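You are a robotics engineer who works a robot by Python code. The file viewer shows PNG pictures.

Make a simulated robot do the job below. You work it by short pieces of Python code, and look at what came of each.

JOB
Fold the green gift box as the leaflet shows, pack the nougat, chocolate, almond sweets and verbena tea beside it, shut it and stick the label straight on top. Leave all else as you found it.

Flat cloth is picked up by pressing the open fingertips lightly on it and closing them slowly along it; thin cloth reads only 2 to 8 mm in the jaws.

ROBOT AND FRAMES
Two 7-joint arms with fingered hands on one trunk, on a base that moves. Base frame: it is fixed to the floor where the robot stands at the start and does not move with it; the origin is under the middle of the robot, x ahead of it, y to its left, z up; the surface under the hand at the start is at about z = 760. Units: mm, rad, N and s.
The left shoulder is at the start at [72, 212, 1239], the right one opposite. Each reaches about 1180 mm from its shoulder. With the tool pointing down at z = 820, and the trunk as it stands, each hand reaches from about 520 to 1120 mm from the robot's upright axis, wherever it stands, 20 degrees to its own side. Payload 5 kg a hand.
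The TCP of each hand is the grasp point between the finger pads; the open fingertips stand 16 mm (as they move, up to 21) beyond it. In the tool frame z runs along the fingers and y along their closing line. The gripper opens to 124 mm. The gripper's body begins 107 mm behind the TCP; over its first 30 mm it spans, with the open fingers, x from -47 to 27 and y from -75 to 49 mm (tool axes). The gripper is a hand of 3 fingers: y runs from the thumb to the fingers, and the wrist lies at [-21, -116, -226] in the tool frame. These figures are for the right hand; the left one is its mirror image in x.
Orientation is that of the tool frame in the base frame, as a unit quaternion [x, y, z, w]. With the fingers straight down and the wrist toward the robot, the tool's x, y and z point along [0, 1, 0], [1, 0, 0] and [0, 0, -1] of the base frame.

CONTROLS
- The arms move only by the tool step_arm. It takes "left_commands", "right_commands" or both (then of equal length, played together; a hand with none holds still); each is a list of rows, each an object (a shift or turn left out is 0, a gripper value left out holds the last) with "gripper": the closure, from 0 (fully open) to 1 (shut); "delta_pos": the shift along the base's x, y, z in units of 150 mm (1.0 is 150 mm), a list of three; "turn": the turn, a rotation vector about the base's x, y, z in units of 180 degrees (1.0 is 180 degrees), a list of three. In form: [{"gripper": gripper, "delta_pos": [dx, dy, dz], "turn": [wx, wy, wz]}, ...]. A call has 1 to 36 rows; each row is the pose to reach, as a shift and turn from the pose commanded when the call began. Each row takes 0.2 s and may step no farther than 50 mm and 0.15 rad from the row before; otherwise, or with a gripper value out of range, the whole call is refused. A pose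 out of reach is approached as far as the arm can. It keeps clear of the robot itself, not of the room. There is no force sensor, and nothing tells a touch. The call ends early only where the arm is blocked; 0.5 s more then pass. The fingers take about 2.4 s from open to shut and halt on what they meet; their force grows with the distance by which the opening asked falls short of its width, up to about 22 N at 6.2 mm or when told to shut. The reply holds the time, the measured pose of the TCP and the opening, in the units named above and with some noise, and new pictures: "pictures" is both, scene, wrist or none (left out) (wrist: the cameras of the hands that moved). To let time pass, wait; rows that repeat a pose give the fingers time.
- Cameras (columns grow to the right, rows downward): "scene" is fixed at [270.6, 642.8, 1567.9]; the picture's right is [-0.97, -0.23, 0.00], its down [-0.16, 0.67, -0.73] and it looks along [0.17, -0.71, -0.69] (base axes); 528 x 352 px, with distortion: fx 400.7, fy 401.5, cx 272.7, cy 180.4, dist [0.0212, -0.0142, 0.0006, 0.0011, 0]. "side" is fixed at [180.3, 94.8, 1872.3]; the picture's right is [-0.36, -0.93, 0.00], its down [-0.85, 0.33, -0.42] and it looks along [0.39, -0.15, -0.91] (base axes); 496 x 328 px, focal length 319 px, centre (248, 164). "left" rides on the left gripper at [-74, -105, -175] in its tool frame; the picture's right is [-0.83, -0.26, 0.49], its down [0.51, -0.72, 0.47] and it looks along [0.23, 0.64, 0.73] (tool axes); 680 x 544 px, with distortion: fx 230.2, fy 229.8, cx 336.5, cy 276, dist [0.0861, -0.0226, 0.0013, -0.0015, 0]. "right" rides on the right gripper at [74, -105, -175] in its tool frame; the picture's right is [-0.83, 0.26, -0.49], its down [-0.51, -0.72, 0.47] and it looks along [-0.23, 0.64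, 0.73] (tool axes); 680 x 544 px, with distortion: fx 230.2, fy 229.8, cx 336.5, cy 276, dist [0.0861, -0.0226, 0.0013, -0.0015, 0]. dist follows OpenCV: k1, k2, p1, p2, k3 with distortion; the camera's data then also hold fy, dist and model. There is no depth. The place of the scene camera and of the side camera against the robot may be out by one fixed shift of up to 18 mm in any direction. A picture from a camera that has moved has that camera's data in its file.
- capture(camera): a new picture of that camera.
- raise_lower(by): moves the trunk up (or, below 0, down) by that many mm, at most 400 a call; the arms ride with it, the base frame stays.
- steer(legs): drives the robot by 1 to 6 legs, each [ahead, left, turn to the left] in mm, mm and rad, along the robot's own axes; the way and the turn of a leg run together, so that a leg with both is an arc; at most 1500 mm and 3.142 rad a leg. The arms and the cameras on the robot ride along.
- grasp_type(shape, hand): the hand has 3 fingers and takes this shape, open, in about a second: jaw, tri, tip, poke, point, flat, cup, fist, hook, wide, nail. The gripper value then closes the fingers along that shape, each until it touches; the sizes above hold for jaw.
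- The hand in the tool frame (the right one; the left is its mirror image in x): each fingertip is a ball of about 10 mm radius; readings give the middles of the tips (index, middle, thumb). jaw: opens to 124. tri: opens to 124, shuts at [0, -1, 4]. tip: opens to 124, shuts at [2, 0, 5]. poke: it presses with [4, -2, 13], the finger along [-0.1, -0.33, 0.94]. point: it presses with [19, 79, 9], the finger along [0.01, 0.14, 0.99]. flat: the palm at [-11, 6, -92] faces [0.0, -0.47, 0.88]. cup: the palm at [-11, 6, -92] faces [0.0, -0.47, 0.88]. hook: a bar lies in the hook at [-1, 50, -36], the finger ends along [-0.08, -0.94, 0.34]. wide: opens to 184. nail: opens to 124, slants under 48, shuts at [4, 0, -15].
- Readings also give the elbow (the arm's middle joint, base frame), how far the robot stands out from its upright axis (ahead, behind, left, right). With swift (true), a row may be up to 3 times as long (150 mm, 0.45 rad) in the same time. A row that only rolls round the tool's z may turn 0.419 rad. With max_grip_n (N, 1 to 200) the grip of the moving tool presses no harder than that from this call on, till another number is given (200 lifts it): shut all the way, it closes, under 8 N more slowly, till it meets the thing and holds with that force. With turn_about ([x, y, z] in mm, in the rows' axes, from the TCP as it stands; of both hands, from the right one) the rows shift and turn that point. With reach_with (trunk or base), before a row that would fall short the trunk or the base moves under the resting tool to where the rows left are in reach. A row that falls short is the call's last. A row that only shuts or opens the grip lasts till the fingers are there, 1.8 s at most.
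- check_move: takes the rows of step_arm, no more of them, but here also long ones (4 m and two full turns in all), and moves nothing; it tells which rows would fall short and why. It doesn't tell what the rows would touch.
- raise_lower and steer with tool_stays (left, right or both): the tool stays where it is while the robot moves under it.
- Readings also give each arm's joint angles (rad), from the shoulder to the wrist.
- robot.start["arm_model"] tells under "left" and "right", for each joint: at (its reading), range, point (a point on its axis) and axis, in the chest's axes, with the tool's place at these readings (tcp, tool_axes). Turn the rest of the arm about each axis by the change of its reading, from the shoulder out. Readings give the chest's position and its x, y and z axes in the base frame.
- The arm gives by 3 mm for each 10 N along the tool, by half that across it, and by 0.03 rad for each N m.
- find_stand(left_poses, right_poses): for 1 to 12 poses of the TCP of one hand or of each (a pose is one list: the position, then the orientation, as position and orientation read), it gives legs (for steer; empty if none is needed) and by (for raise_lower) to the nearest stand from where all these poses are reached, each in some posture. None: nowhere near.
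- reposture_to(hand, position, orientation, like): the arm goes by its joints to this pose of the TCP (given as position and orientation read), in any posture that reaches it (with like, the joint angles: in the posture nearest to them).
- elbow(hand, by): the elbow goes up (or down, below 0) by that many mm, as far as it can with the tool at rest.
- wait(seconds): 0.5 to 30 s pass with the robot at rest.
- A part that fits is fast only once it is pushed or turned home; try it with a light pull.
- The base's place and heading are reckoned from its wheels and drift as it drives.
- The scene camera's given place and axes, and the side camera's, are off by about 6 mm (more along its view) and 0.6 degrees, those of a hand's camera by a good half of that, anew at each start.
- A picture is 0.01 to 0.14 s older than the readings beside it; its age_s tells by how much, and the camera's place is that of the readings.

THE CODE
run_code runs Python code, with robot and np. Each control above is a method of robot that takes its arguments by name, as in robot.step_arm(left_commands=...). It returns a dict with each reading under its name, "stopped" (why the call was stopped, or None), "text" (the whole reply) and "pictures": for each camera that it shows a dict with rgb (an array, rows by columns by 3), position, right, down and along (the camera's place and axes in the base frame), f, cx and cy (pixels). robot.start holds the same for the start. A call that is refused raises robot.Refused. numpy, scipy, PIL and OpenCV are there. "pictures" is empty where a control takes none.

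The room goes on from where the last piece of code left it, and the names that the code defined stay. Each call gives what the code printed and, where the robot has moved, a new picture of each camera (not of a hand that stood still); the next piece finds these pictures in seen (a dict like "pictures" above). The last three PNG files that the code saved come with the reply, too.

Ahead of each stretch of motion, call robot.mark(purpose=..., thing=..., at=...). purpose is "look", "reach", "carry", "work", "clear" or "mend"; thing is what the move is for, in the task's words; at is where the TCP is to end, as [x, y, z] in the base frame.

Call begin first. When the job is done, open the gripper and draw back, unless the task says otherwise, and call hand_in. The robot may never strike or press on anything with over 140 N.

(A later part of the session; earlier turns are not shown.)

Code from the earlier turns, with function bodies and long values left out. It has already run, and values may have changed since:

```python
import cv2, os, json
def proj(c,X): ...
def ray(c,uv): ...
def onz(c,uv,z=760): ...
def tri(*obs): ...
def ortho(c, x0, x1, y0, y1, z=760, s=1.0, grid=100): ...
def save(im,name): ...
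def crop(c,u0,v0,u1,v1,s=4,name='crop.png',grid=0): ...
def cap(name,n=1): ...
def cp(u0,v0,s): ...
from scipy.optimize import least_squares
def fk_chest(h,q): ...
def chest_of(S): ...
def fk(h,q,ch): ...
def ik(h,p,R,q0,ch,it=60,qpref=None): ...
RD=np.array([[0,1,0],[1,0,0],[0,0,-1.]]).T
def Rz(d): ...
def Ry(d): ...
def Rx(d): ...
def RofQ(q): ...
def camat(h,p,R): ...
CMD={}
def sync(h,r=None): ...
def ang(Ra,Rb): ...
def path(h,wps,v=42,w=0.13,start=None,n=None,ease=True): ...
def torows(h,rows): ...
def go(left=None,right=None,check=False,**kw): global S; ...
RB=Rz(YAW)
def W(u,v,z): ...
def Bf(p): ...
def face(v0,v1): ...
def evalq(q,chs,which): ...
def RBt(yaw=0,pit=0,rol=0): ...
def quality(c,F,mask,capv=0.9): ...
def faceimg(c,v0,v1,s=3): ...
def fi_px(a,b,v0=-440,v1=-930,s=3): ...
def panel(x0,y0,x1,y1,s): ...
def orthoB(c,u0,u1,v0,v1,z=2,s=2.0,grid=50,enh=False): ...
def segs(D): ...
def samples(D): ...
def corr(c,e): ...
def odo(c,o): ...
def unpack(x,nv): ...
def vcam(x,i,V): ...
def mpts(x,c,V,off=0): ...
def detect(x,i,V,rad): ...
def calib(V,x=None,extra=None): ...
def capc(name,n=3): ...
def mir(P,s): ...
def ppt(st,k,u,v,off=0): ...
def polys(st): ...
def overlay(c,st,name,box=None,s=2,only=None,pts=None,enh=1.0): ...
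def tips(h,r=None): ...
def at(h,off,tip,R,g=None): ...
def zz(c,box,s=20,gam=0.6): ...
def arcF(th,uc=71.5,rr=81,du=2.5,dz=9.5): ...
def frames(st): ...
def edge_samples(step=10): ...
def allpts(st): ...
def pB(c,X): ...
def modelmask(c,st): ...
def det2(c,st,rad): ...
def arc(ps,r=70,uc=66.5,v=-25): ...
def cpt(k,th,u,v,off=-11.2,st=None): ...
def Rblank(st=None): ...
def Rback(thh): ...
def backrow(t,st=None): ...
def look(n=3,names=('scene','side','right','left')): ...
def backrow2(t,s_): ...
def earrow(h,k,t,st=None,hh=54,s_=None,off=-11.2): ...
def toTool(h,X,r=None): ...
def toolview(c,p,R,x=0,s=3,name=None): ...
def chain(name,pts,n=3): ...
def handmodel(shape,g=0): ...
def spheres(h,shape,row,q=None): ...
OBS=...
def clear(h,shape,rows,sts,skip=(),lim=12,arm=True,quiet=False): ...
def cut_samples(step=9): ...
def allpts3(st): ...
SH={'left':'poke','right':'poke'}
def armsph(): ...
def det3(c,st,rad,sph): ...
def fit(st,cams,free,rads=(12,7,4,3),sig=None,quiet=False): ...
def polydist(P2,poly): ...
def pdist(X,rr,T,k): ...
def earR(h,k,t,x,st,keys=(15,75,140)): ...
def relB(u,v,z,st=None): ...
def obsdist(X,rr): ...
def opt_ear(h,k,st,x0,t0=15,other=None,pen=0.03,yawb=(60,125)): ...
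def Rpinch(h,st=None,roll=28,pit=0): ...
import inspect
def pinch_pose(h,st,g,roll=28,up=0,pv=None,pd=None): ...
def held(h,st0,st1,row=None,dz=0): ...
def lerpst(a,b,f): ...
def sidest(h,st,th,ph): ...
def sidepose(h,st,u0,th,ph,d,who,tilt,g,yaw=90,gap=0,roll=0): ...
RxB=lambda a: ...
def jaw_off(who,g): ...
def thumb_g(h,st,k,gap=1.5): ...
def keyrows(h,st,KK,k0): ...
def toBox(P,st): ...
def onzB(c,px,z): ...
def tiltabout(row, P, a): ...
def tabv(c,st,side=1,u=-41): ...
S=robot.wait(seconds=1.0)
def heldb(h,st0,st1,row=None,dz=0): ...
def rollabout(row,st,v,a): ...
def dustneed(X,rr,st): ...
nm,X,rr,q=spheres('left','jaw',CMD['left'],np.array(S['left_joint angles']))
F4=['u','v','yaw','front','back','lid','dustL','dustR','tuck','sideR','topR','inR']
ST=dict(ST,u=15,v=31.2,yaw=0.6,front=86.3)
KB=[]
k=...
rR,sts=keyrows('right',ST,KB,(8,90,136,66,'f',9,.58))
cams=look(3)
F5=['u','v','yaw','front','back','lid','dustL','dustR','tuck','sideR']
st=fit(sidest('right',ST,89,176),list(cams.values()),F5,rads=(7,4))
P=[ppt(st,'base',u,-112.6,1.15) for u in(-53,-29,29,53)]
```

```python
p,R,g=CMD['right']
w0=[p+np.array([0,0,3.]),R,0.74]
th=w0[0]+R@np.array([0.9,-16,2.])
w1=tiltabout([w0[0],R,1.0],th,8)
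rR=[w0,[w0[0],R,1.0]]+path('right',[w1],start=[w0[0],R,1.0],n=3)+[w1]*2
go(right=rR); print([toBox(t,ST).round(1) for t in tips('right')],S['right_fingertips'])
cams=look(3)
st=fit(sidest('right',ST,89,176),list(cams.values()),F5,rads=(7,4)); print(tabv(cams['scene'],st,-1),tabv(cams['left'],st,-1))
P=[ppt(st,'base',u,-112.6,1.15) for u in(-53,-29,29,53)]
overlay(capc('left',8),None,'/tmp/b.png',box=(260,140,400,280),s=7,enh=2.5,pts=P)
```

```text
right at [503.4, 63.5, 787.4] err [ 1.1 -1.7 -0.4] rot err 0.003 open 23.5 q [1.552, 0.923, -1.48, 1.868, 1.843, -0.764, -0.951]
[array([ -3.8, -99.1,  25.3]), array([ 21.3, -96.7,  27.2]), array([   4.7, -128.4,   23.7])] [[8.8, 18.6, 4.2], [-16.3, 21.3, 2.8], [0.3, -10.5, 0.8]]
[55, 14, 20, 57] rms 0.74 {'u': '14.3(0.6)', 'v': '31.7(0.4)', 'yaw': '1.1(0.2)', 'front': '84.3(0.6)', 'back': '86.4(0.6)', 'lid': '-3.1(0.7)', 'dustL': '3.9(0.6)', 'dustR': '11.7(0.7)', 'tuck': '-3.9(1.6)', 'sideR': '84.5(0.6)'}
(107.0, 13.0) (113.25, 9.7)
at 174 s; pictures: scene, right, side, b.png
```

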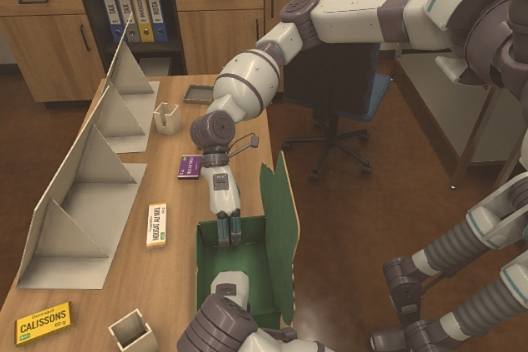

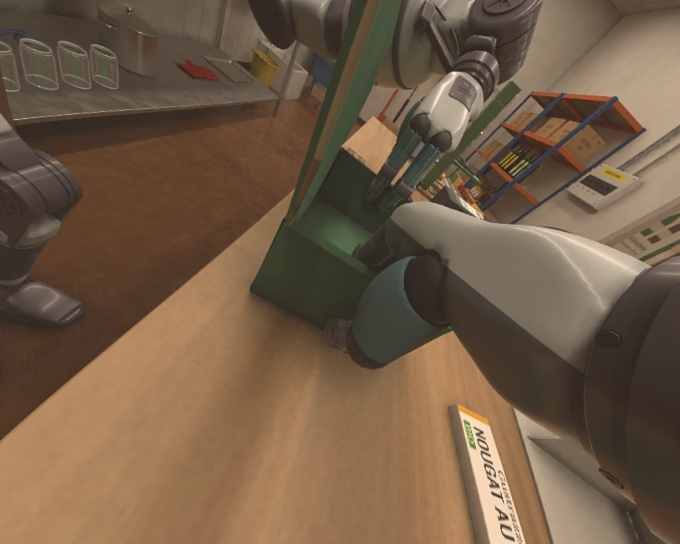

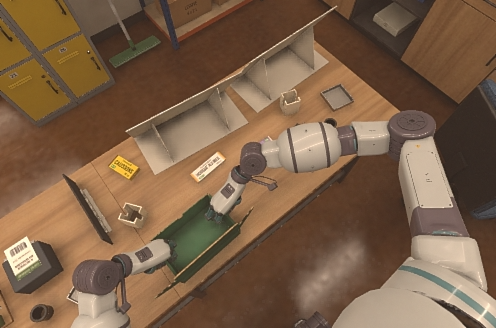

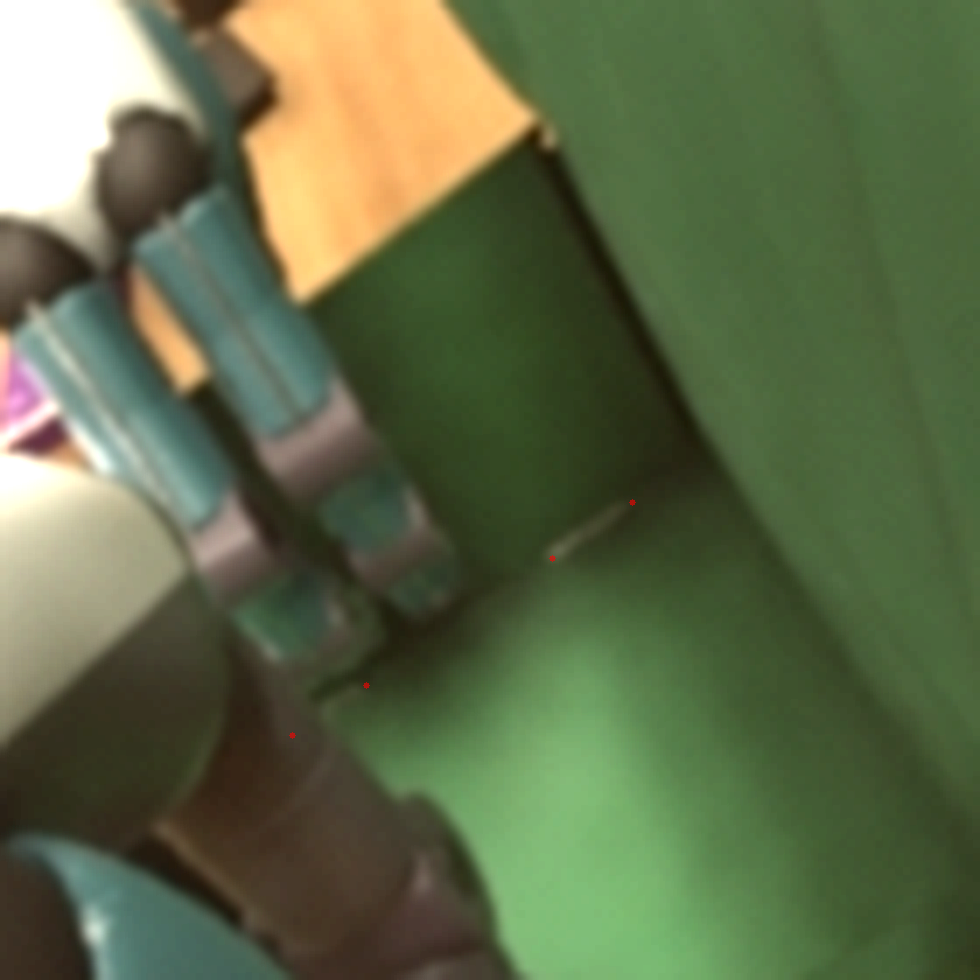

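```python
Rs=RB@Rz(ST['yaw'])@Rz(90)@Ry(-3)@RD
w=[W(*relB(4.5,-117.5,22.5)),Rs,0.78]
p,R,g=CMD['right']
rR=[[p,R,0.8]]+path('right',[w],start=[p,R,0.8],n=2)+[[w[0],w[1],1.0]]*3
for r in rR[:3]: r[2]=0.78
go(right=rR); print([toBox(t,ST).round(1) for t in tips('right')],S['right_fingertips'])
cams=look(3)
st=fit(sidest('right',ST,88,180),list(cams.values()),F5,rads=(7,4)); print(tabv(cams['scene'],st,-1),tabv(cams['left'],st,-1))
P=[ppt(st,'base',u,-112.6,1.15) for u in(-53,-29,29,53)]
overlay(capc('left',8),None,'/tmp/b.png',box=(260,140,400,280),s=7,enh=2.5,pts=P)
```

```text
right at [503.2, 62.7, 782.8] err [ 0.5 -1.2  0.3] rot err 0.002 open 14.9 q [1.611, 0.89, -1.536, 1.881, 1.702, -0.815, -0.798]
[array([  -3.9, -103. ,   18.4]), array([  20.5, -102.5,   19.4]), array([   4.4, -127.4,   20.5])] [[8.4, 15.6, 4.0], [-16.0, 16.2, 3.1], [0.1, -8.6, 0.7]]
[67, 19, 16, 74] rms 0.79 {'u': '15.9(0.6)', 'v': '32.6(0.3)', 'yaw': '1.4(0.2)', 'front': '86.2(0.6)', 'back': '85.3(0.6)', 'lid': '-2.8(0.7)', 'dustL': '6.7(0.6)', 'dustR': '11.1(0.6)', 'tuck': '3.3(0.8)', 'sideR': '89.4(0.5)'}
(111.75, 10.4) (115.25, 8.2)
at 177 s; pictures: scene, right, side, b.png
```

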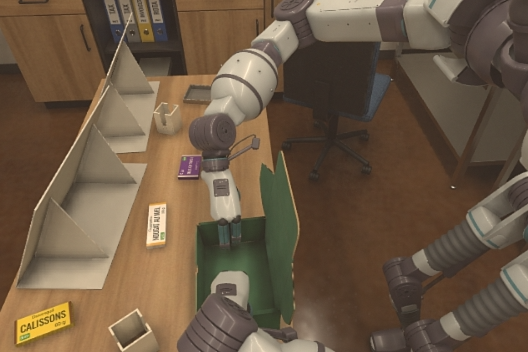

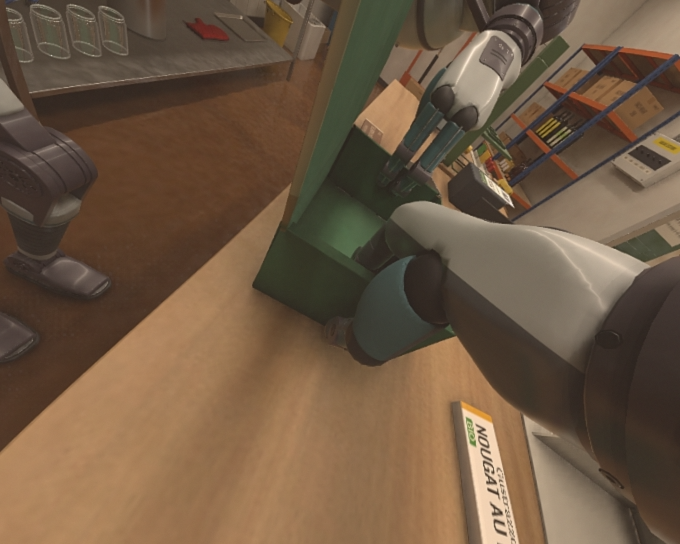

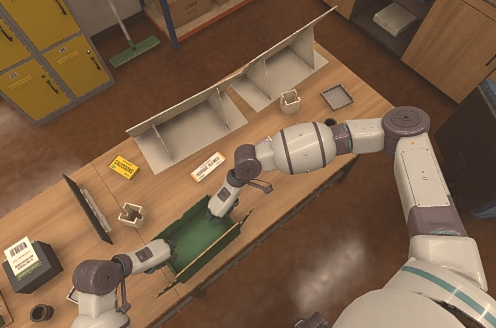

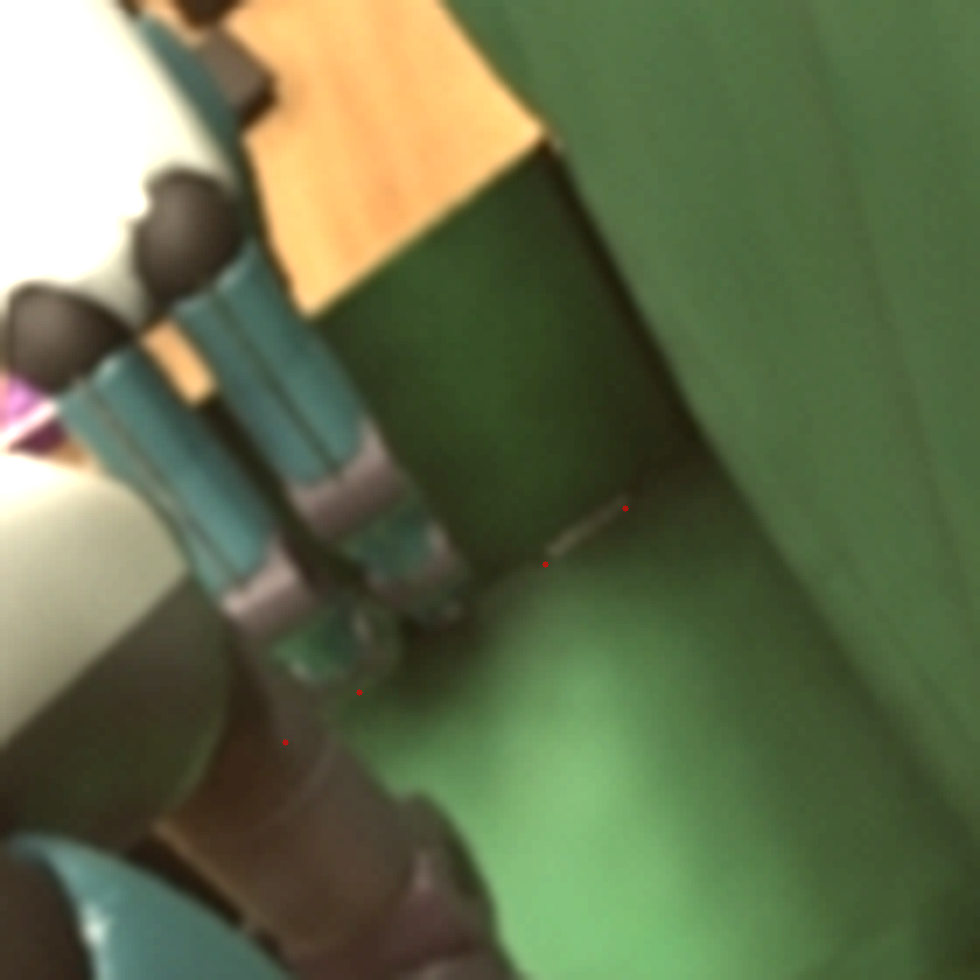

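```python
ST=dict(st,sideR=89,topR=90,inR=90,sideL=88,topL=91,inL=90,earFR=90,earBR=90)
def cub(x,z0=0):
    u,v,yw,a,b,h=x[:6]
    return np.array([[u,v,z0]+Rz(yw)@np.array([sa*a/2,sb*b/2,zz]) for zz in(0,h) for sa,sb in((1,1),(1,-1),(-1,-1),(-1,1))])
CE=[(4,5),(5,6),(6,7),(7,4),(0,1),(1,2),(2,3),(3,0),(0,4),(1,5),(2,6),(3,7)]
def cub_vis(x,cb,z0=0):
    V=cub(x,z0); ctr=V.mean(0); vis=[]
    for i in range(4):
        m=(V[i]+V[(i+1)%4])/2; n=m-ctr; n[2]=0; vis.append((cb-m)@n>0)
    E=[(4+i,4+(i+1)%4,not vis[i]) for i in range(4)]+[(i,(i+1)%4,True) for i in range(4) if vis[i]]+[(i,i+4,True) for i in range(4) if vis[i]!=vis[i-1]]
    return E
def cubfit(x,cs,sig=(8,8,5,4,4,3),rads=(8,5,3,2),z0=0):
    x=np.array(x,float); x0=x.copy(); sph=armsph()
    for rad in rads:
        obs=[]
        for c in cs:
            cb=Bf(c['position']); V=cub(x,z0); im=cv2.GaussianBlur(c['rgb'].astype(np.float32),(0,0),0.6)
            ppm=c['f']/np.linalg.norm(V.mean(0)-cb); r=max(1.6,rad*ppm)
            for i,j,sil in cub_vis(x,cb,z0):
                if not sil: continue
                L=np.linalg.norm(V[i]-V[j])
                for f in np.linspace(0.15,0.85,max(2,int(L/10))):
                    P=V[i]+(V[j]-V[i])*f; a=pB(c,np.array([P,P+(V[j]-V[i])*0.01]))
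                    if np.isnan(a).any() or not(4<a[0,0]<im.shape[1]-5 and 4<a[0,1]<im.shape[0]-5): continue
                    d=(P-cb); dd=np.linalg.norm(d); d/=dd; t=np.clip((sph[0]-cb)@d,0,dd); hit=(np.linalg.norm(cb+t[:,None]*d-sph[0],axis=1)<sph[1]+3)&(np.linalg.norm(sph[0]-cb,axis=1)>sph[1]+12)
                    if hit.any(): continue
                    tn=a[1]-a[0]; tn/=np.linalg.norm(tn); n=np.array([-tn[1],tn[0]]); ss=np.arange(-r,r+.01,0.25)
                    uv=(a[0]+ss[:,None]*n).astype(np.float32); pr=cv2.remap(im,uv[:,:1].copy(),uv[:,1:].copy(),cv2.INTER_LINEAR).reshape(-1,3)
                    gr=np.linalg.norm(pr[4:]-pr[:-4],axis=1)
                    if gr.max()<8: continue
                    obs.append((c,i,j,f,a[0]+ss[2:-2][gr.argmax()]*n,n,ppm))
        def res(x):
            V=cub(x,z0); e=np.array([(pB(c,np.array([V[i]+(V[j]-V[i])*f]))[0]-uv)@n/np.hypot(0.5,1.2*ppm) for c,i,j,f,uv,n,ppm in obs])
            return np.r_[(x-x0)/np.array(sig),np.nan_to_num(e/(1+(e/1.5)**2)**0.35)]
        so=least_squares(res,x); x=so.x
    print(len(obs),x.round(1),np.sqrt(np.diag(np.linalg.inv(so.jac.T@so.jac))).round(1)); return x
def cubshow(x,cs,name,z0=0,H=330):
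    ims=[]
    for c in cs:
        V=cub(x,z0); uv=pB(c,V)
        if np.isnan(uv).any(): continue
        m=uv.mean(0); r=max(20,np.abs(uv-m).max()*1.35); M=np.array([[H/(2*r),0,H/2-m[0]*H/(2*r)],[0,H/(2*r),H/2-m[1]*H/(2*r)]])
        a=cv2.warpAffine(np.clip(c['rgb'],0,255).astype(np.uint8),M,(H,H),flags=cv2.INTER_CUBIC)
        for i,j,_ in cub_vis(x,Bf(c['position']),z0):
            q=pB(c,np.linspace(V[i],V[j],6))@M[:,:2].T+M[:,2]; cv2.polylines(a,[(q*16).astype(np.int32)],False,(0,255,255),1,cv2.LINE_AA,4)
        ims.append(a)
    a=np.hstack(ims)
    if name: save(a,name)
    return a
print(type(armsph()),[np.shape(a) for a in armsph()][:3])
cams=look(6)
IT={'nougat':[213,-165,2,44,144,22],'verbena':[147,-391,-3,60,96,22],'choc':[-42,430,-3,80,160,12],'calis':[418,80,18,105,58,20]}
rows_=[]
for k in IT:
    a=cubshow(IT[k],list(cams.values()),None); rows_.append(np.pad(a,((0,0),(0,1320-a.shape[1]),(0,0))))
save(np.vstack(rows_),'/tmp/a.png')
```

```text
Traceback (most recent call last):
  File "code116", line 50, in <module>
    print(type(armsph()),[np.shape(a) for a in armsph()][:3])
                          ~~~~~~~~^^^
ValueError: setting an array element with a sequence. The requested array has an inhomogeneous shape after 1 dimensions. The detected shape was (4,) + inhomogeneous part.
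at 177 s; pictures: none, as the robot has not moved
```

```python
cams=look(6)
IT={'nougat':[213,-165,2,44,144,22],'verbena':[147,-391,-3,60,96,22],'choc':[-42,430,-3,80,160,12],'calis':[418,80,18,105,58,20]}
def showall(cs,keys=None,name='/tmp/a.png'):
    rows_=[]
    for k in keys or IT:
        a=cubshow(IT[k],cs,None); rows_.append(np.pad(a,((0,0),(0,1320-a.shape[1]),(0,0))))
    save(np.vstack(rows_),name)
showall(list(cams.values()))
```

```text
at 177 s; pictures: a.png
```

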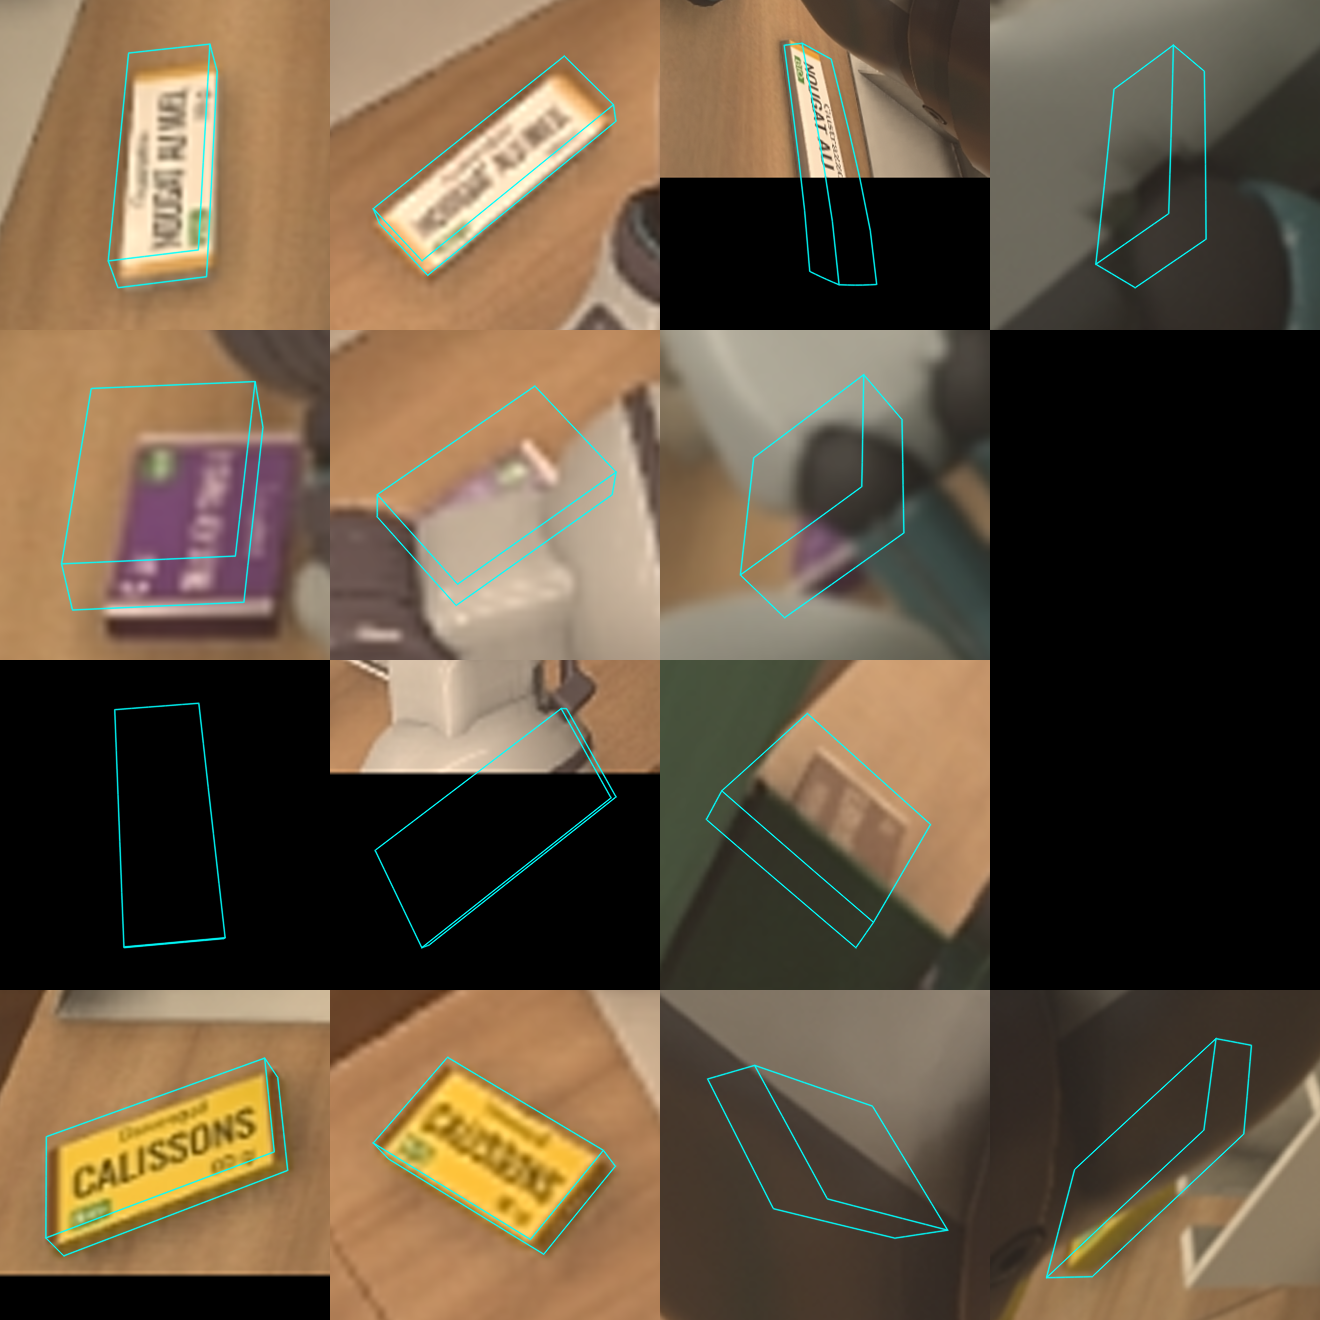

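```python
src=inspect.getsource(cubfit).replace("sph=armsph()","A=armsph(); sph=(np.vstack([a[2] for a in A]),np.concatenate([a[3] for a in A]))")
exec(src)
cs=[cams['scene'],cams['side'],cams['right']]
IT['nougat']=cubfit([212,-162,2,44,138,15],cs,rads=(5,3,2,2))
IT['calis']=cubfit([416,81,18,100,56,15],cs[:2],rads=(5,3,2,2))
IT['verbena']=cubfit([133,-374,-3,60,92,17],cs[:1],rads=(5,3,2,2),sig=(8,8,5,4,4,1))
showall(cs,['nougat','calis','verbena'])
```

```text
94 [ 210.7 -158.7    3.3   42.8  136.7   11.7] [0.3 0.5 0.4 0.6 1.1 0.5]
64 [420.3  80.   17.4  96.9  52.9  10.3] [0.5 0.4 0.8 0.8 0.9 1.2]
29 [ 133.1 -375.4   -1.4   53.4   80.9   16.2] [0.6 1.2 1.3 1.1 2.1 1. ]
at 177 s; pictures: a.png
```

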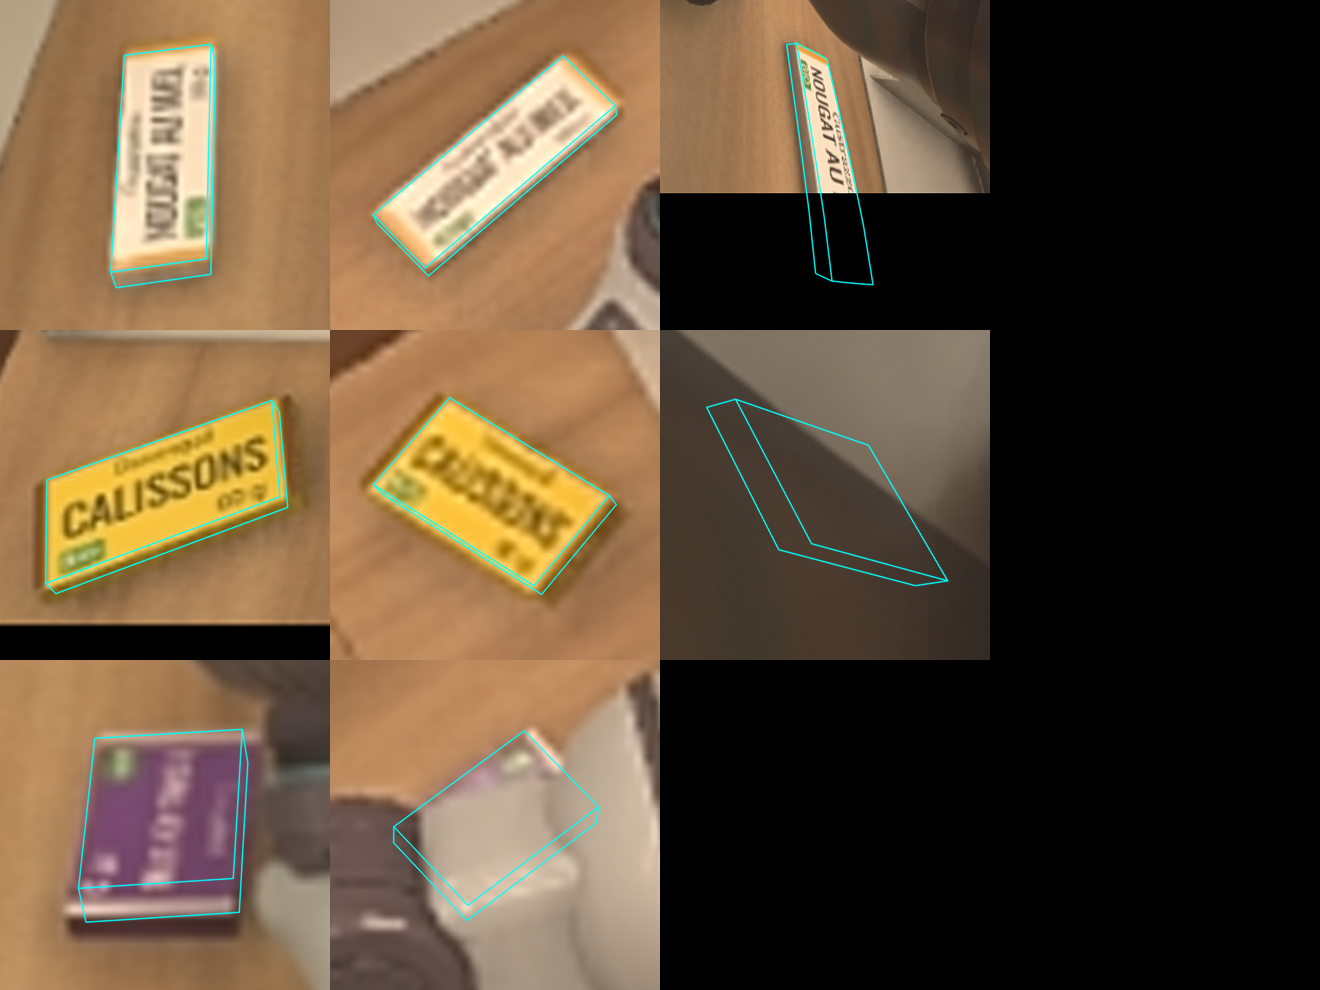

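```python
OBS['nougat']=(211,-160,3,22,71,14); OBS['verbena']=(133,-372,-2,30,45,18); OBS['calis']=(420,80,18,53,29,16)
p,R,g=CMD['right']; w0=[p,R,0.78]
Rh=(W(205,-160,112),RBt(93,0),0)
rR=[w0]+path('right',[(W(*relB(6,-118.5,62)),R,0.66),(W(*relB(22,-122,116)),R,0.5),(W(130,-130,124),RBt(92,-1),0.25),Rh],start=w0)
p,R,g=CMD['left']; v0=[p+[0,0,4.5],R,0.78]
Lh=(W(-38,428,112),RBt(-93,0),0)
rL=[v0]+path('left',[(W(*relB(4,122,112)),R,0.6),(W(10,280,124),RBt(-91,-2),0.3),Lh],start=v0)
n=max(len(rL),len(rR)); rL+=[rL[-1]]*(n-len(rL)); rR+=[rR[-1]]*(n-len(rR))
sk=[('*',k) for k in('earFL','earBL','earFR','earBR','base','table')]
clear('right','jaw',rR[1:],ST,lim=20,skip=sk); clear('left','jaw',rL[1:],ST,lim=20,skip=sk)
r=go(left=rL,right=rR,check=True)
```

```text
right [(13.5, 0, 'itip', 'inR'), (13.5, 0, 'mtip', 'inR'), (14.4, 0, 'middle', 'inR'), (14.4, 0, 'ttip', 'sideR'), (16.7, 0, 'index', 'inR'), (17.3, 0, 'thumb', 'sideR'), (19.5, 0, 'itip', 'sideR'), (19.5, 0, 'mtip', 'sideR')]
left [(13.0, 0, 'ttip', 'sideL'), (13.0, 0, 'ttip', 'topL'), (16.6, 0, 'itip', 'inL'), (16.6, 0, 'itip', 'topL'), (17.3, 0, 'mtip', 'inL'), (17.3, 0, 'mtip', 'topL'), (19.0, 0, 'ttip', 'inL')]
every row is in reach
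left fingertips at the last pose, as now bent (base frame): [[268.0, 516.0, 867.0], [291.0, 522.0, 868.0], [270.0, 541.0, 869.0]]
right fingertips at the last pose, as now bent (base frame): [[688.0, 67.0, 868.0], [709.0, 77.0, 869.0], [705.0, 48.0, 871.0]]
at 177 s; pictures: scene, side
```

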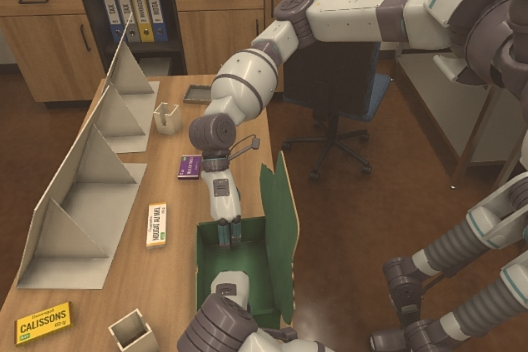

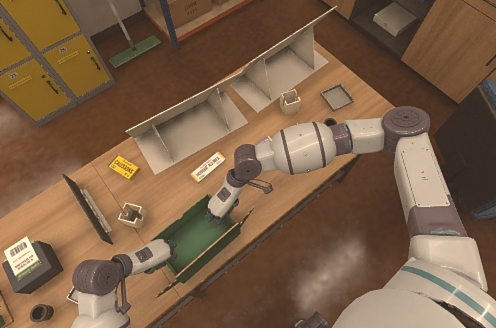

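```python
rL=[rL[0]]+rL; rR=[rR[0]]+rR
robot.mark(purpose='reach',thing='nougat',at=Rh[0].round().tolist())
go(left=rL,right=rR)
S=robot.grasp_type(shape='wide',hand='right'); print(S['stopped'],S['right_fingertips'],S['right_opening'])
robot.mark(purpose='reach',thing='chocolate',at=Lh[0].round().tolist())
S=robot.grasp_type(shape='wide',hand='left'); print(S['stopped'],S['left_fingertips'],S['left_opening'])
cams=look(5)
F6=['u','v','yaw','front','back','lid','dustL','dustR','tuck','sideR','sideL']
st=fit(ST,list(cams.values()),F6,rads=(7,4,3)); print(tabv(cams['scene'],st,-1),tabv(cams['right'],st,1))
overlay(cams['scene'],None,'/tmp/c.png',box=(180,190,320,352),s=6,enh=2,pts=[ppt(st,'base',u,-112.6,1.15) for u in(-53,-29,29,53)])
```

```text
STOPPED stopped in row 8 (left hand): the arm was blocked; the commanded pose is now the measured one
time: 178.9
left_position: [392.5, 362.5, 888.3]
left_orientation: [0.984, 0.175, 0.013, 0.031]
left_opening: 76.4
left_shape: jaw
left_fingertips: [[-7.2, 36.9, 3.9], [18.0, 63.4, 3.5], [-0.4, -47.3, 2.3]]
left_joint angles: [0.899, 0.813, -0.321, 1.937, 1.564, -1.553, -0.918]
left_elbow: [-47.6, 540.6, 949.0]
right_position: [569.2, 87.1, 884.7]
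right_orientation: [-0.216, 0.976, 0.006, 0.001]
right_opening: 78.1
right_shape: jaw
right_fingertips: [[7.7, 48.1, 5.3], [-16.5, 51.4, 4.0], [-0.2, -45.7, 3.9]]
right_joint angles: [1.756, 0.806, -1.463, 1.749, 1.843, -1.04, -0.873]
right_elbow: [481.5, -424.3, 1143.2]
left joints allow a turn about the tool's z of: [2.443, -2.269]
right joints allow a turn about the tool's z of: [3.316, -2.443]
trunk travel left (down, up): [-433.0, 130.0]
robot x, y, heading: [-90.4, -60.5, 0.35]
stands out: [770.0, 260.0, 646.0, 619.0]
chest position: [-39.5, -45.5, 1250.6]
chest axes: [[0.8386, 0.3012, -0.4539], [-0.3371, 0.9415, 0.002], [0.428, 0.1514, 0.891]]
stopped in row 8 (left hand): the arm was blocked; the commanded pose is now the measured one
None [[9.0, 100.0, -18.0], [-15.4, 101.2, -16.7], [-0.3, -101.5, -17.4]] 176.8
None [[-7.2, 100.3, -18.4], [15.3, 99.7, -16.3], [0.1, -102.2, -16.5]] 176.0
[4, 22, 4, 2] rms 0.86 {'u': '16.2(1.0)', 'v': '24.0(1.1)', 'yaw': '7.9(0.8)', 'front': '88.8(1.3)', 'back': '88.4(1.0)', 'lid': '2.3(1.9)', 'dustL': '15.1(1.9)', 'dustR': '11.1(10.0)', 'tuck': '3.3(10.0)', 'sideR': '89.4(10.0)', 'sideL': '89.0(1.2)'}
(110.0, 0.8) (105.0, 3.5)
at 181 s; pictures: scene, right, left, side, c.png
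```

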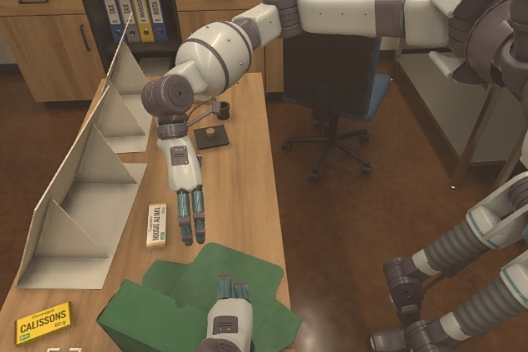

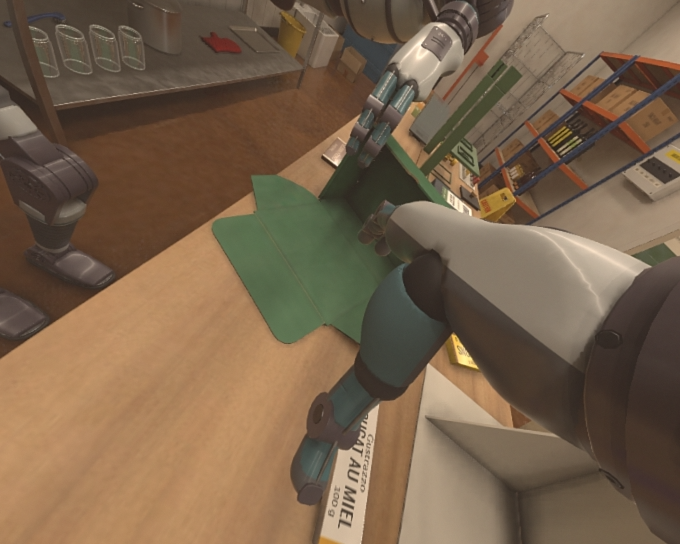

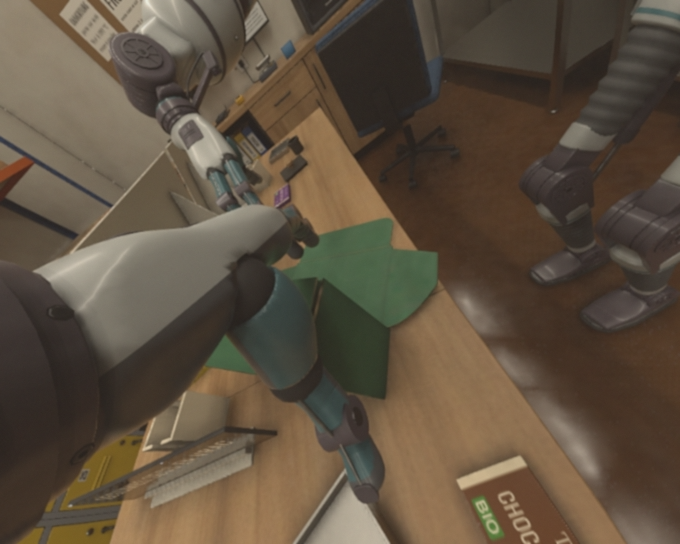

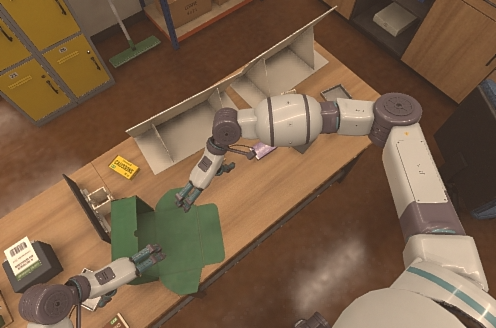

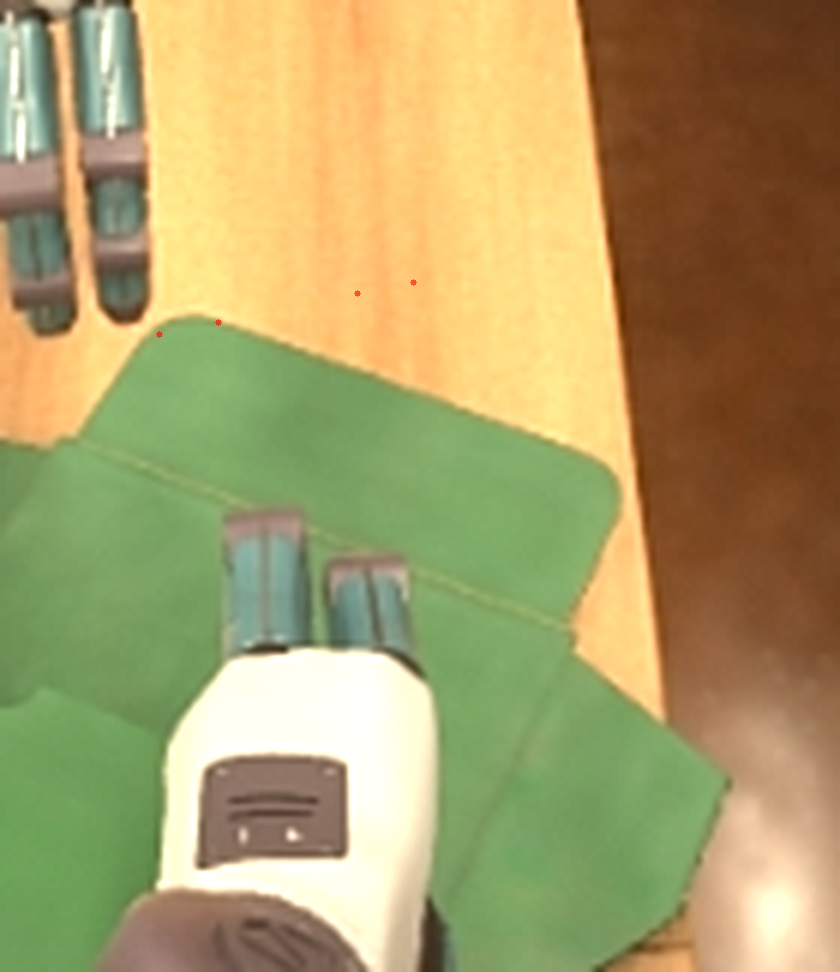

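```python
SH['left']='wide'; SH['right']='wide'
for h in('left','right'): print(h,Bf(S[h+'_position']).round(1),Bf(CMD[h][0]).round(1),CMD[h][2],tips(h).round(),S[h+'_joint angles'])
print([Bf(r[0]).round().tolist()+[round(r[2],2)] for r in rL])
print([Bf(r[0]).round().tolist()+[round(r[2],2)] for r in rR])
overlay(cams['side'],None,'/tmp/a.png',box=(0,130,260,328),s=5)
overlay(cams['left'],None,'/tmp/b.png',box=(40,180,600,544),s=2.4)
overlay(cams['right'],None,'/tmp/c.png',box=(190,90,530,400),s=4)
```

```text
left [ 17.2 240.4 127. ] [ 18.2 232.  128.3] 0.0 [[  9. 142. 152.]
 [ 32. 142. 150.]
 [ 18. 344. 136.]] [0.897, 0.819, -0.316, 1.927, 1.578, -1.564, -0.937]
right [ 95.6 -93.9 120.4] [ 91.1 -87.  124.7] 0.0 [[  80.    6.  142.]
 [ 105.    8.  140.]
 [ 103. -197.  136.]] [1.744, 0.82, -1.456, 1.74, 1.857, -1.031, -0.88]
[[15.0, 150.0, 62.0, 0.78], [15.0, 150.0, 62.0, 0.78], [16.0, 151.0, 92.0, 0.7], [17.0, 157.0, 114.0, 0.58], [17.0, 185.0, 119.0, 0.49], [15.0, 228.0, 123.0, 0.41], [11.0, 272.0, 124.0, 0.32], [5.0, 307.0, 124.0, 0.25], [-4.0, 341.0, 122.0, 0.18], [-16.0, 376.0, 119.0, 0.11], [-29.0, 410.0, 115.0, 0.04], [-38.0, 428.0, 112.0, 0.0]]
[[21.0, -86.0, 22.0, 0.78], [21.0, -86.0, 22.0, 0.78], [23.0, -86.0, 47.0, 0.7], [30.0, -86.0, 89.0, 0.59], [43.0, -90.0, 117.0, 0.49], [74.0, -104.0, 122.0, 0.39], [114.0, -123.0, 124.0, 0.29], [150.0, -138.0, 123.0, 0.18], [186.0, -153.0, 117.0, 0.06], [205.0, -160.0, 112.0, 0.0], [205.0, -160.0, 112.0, 0.0], [205.0, -160.0, 112.0, 0.0]]
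at 181 s; pictures: a.png, b.png, c.png
```

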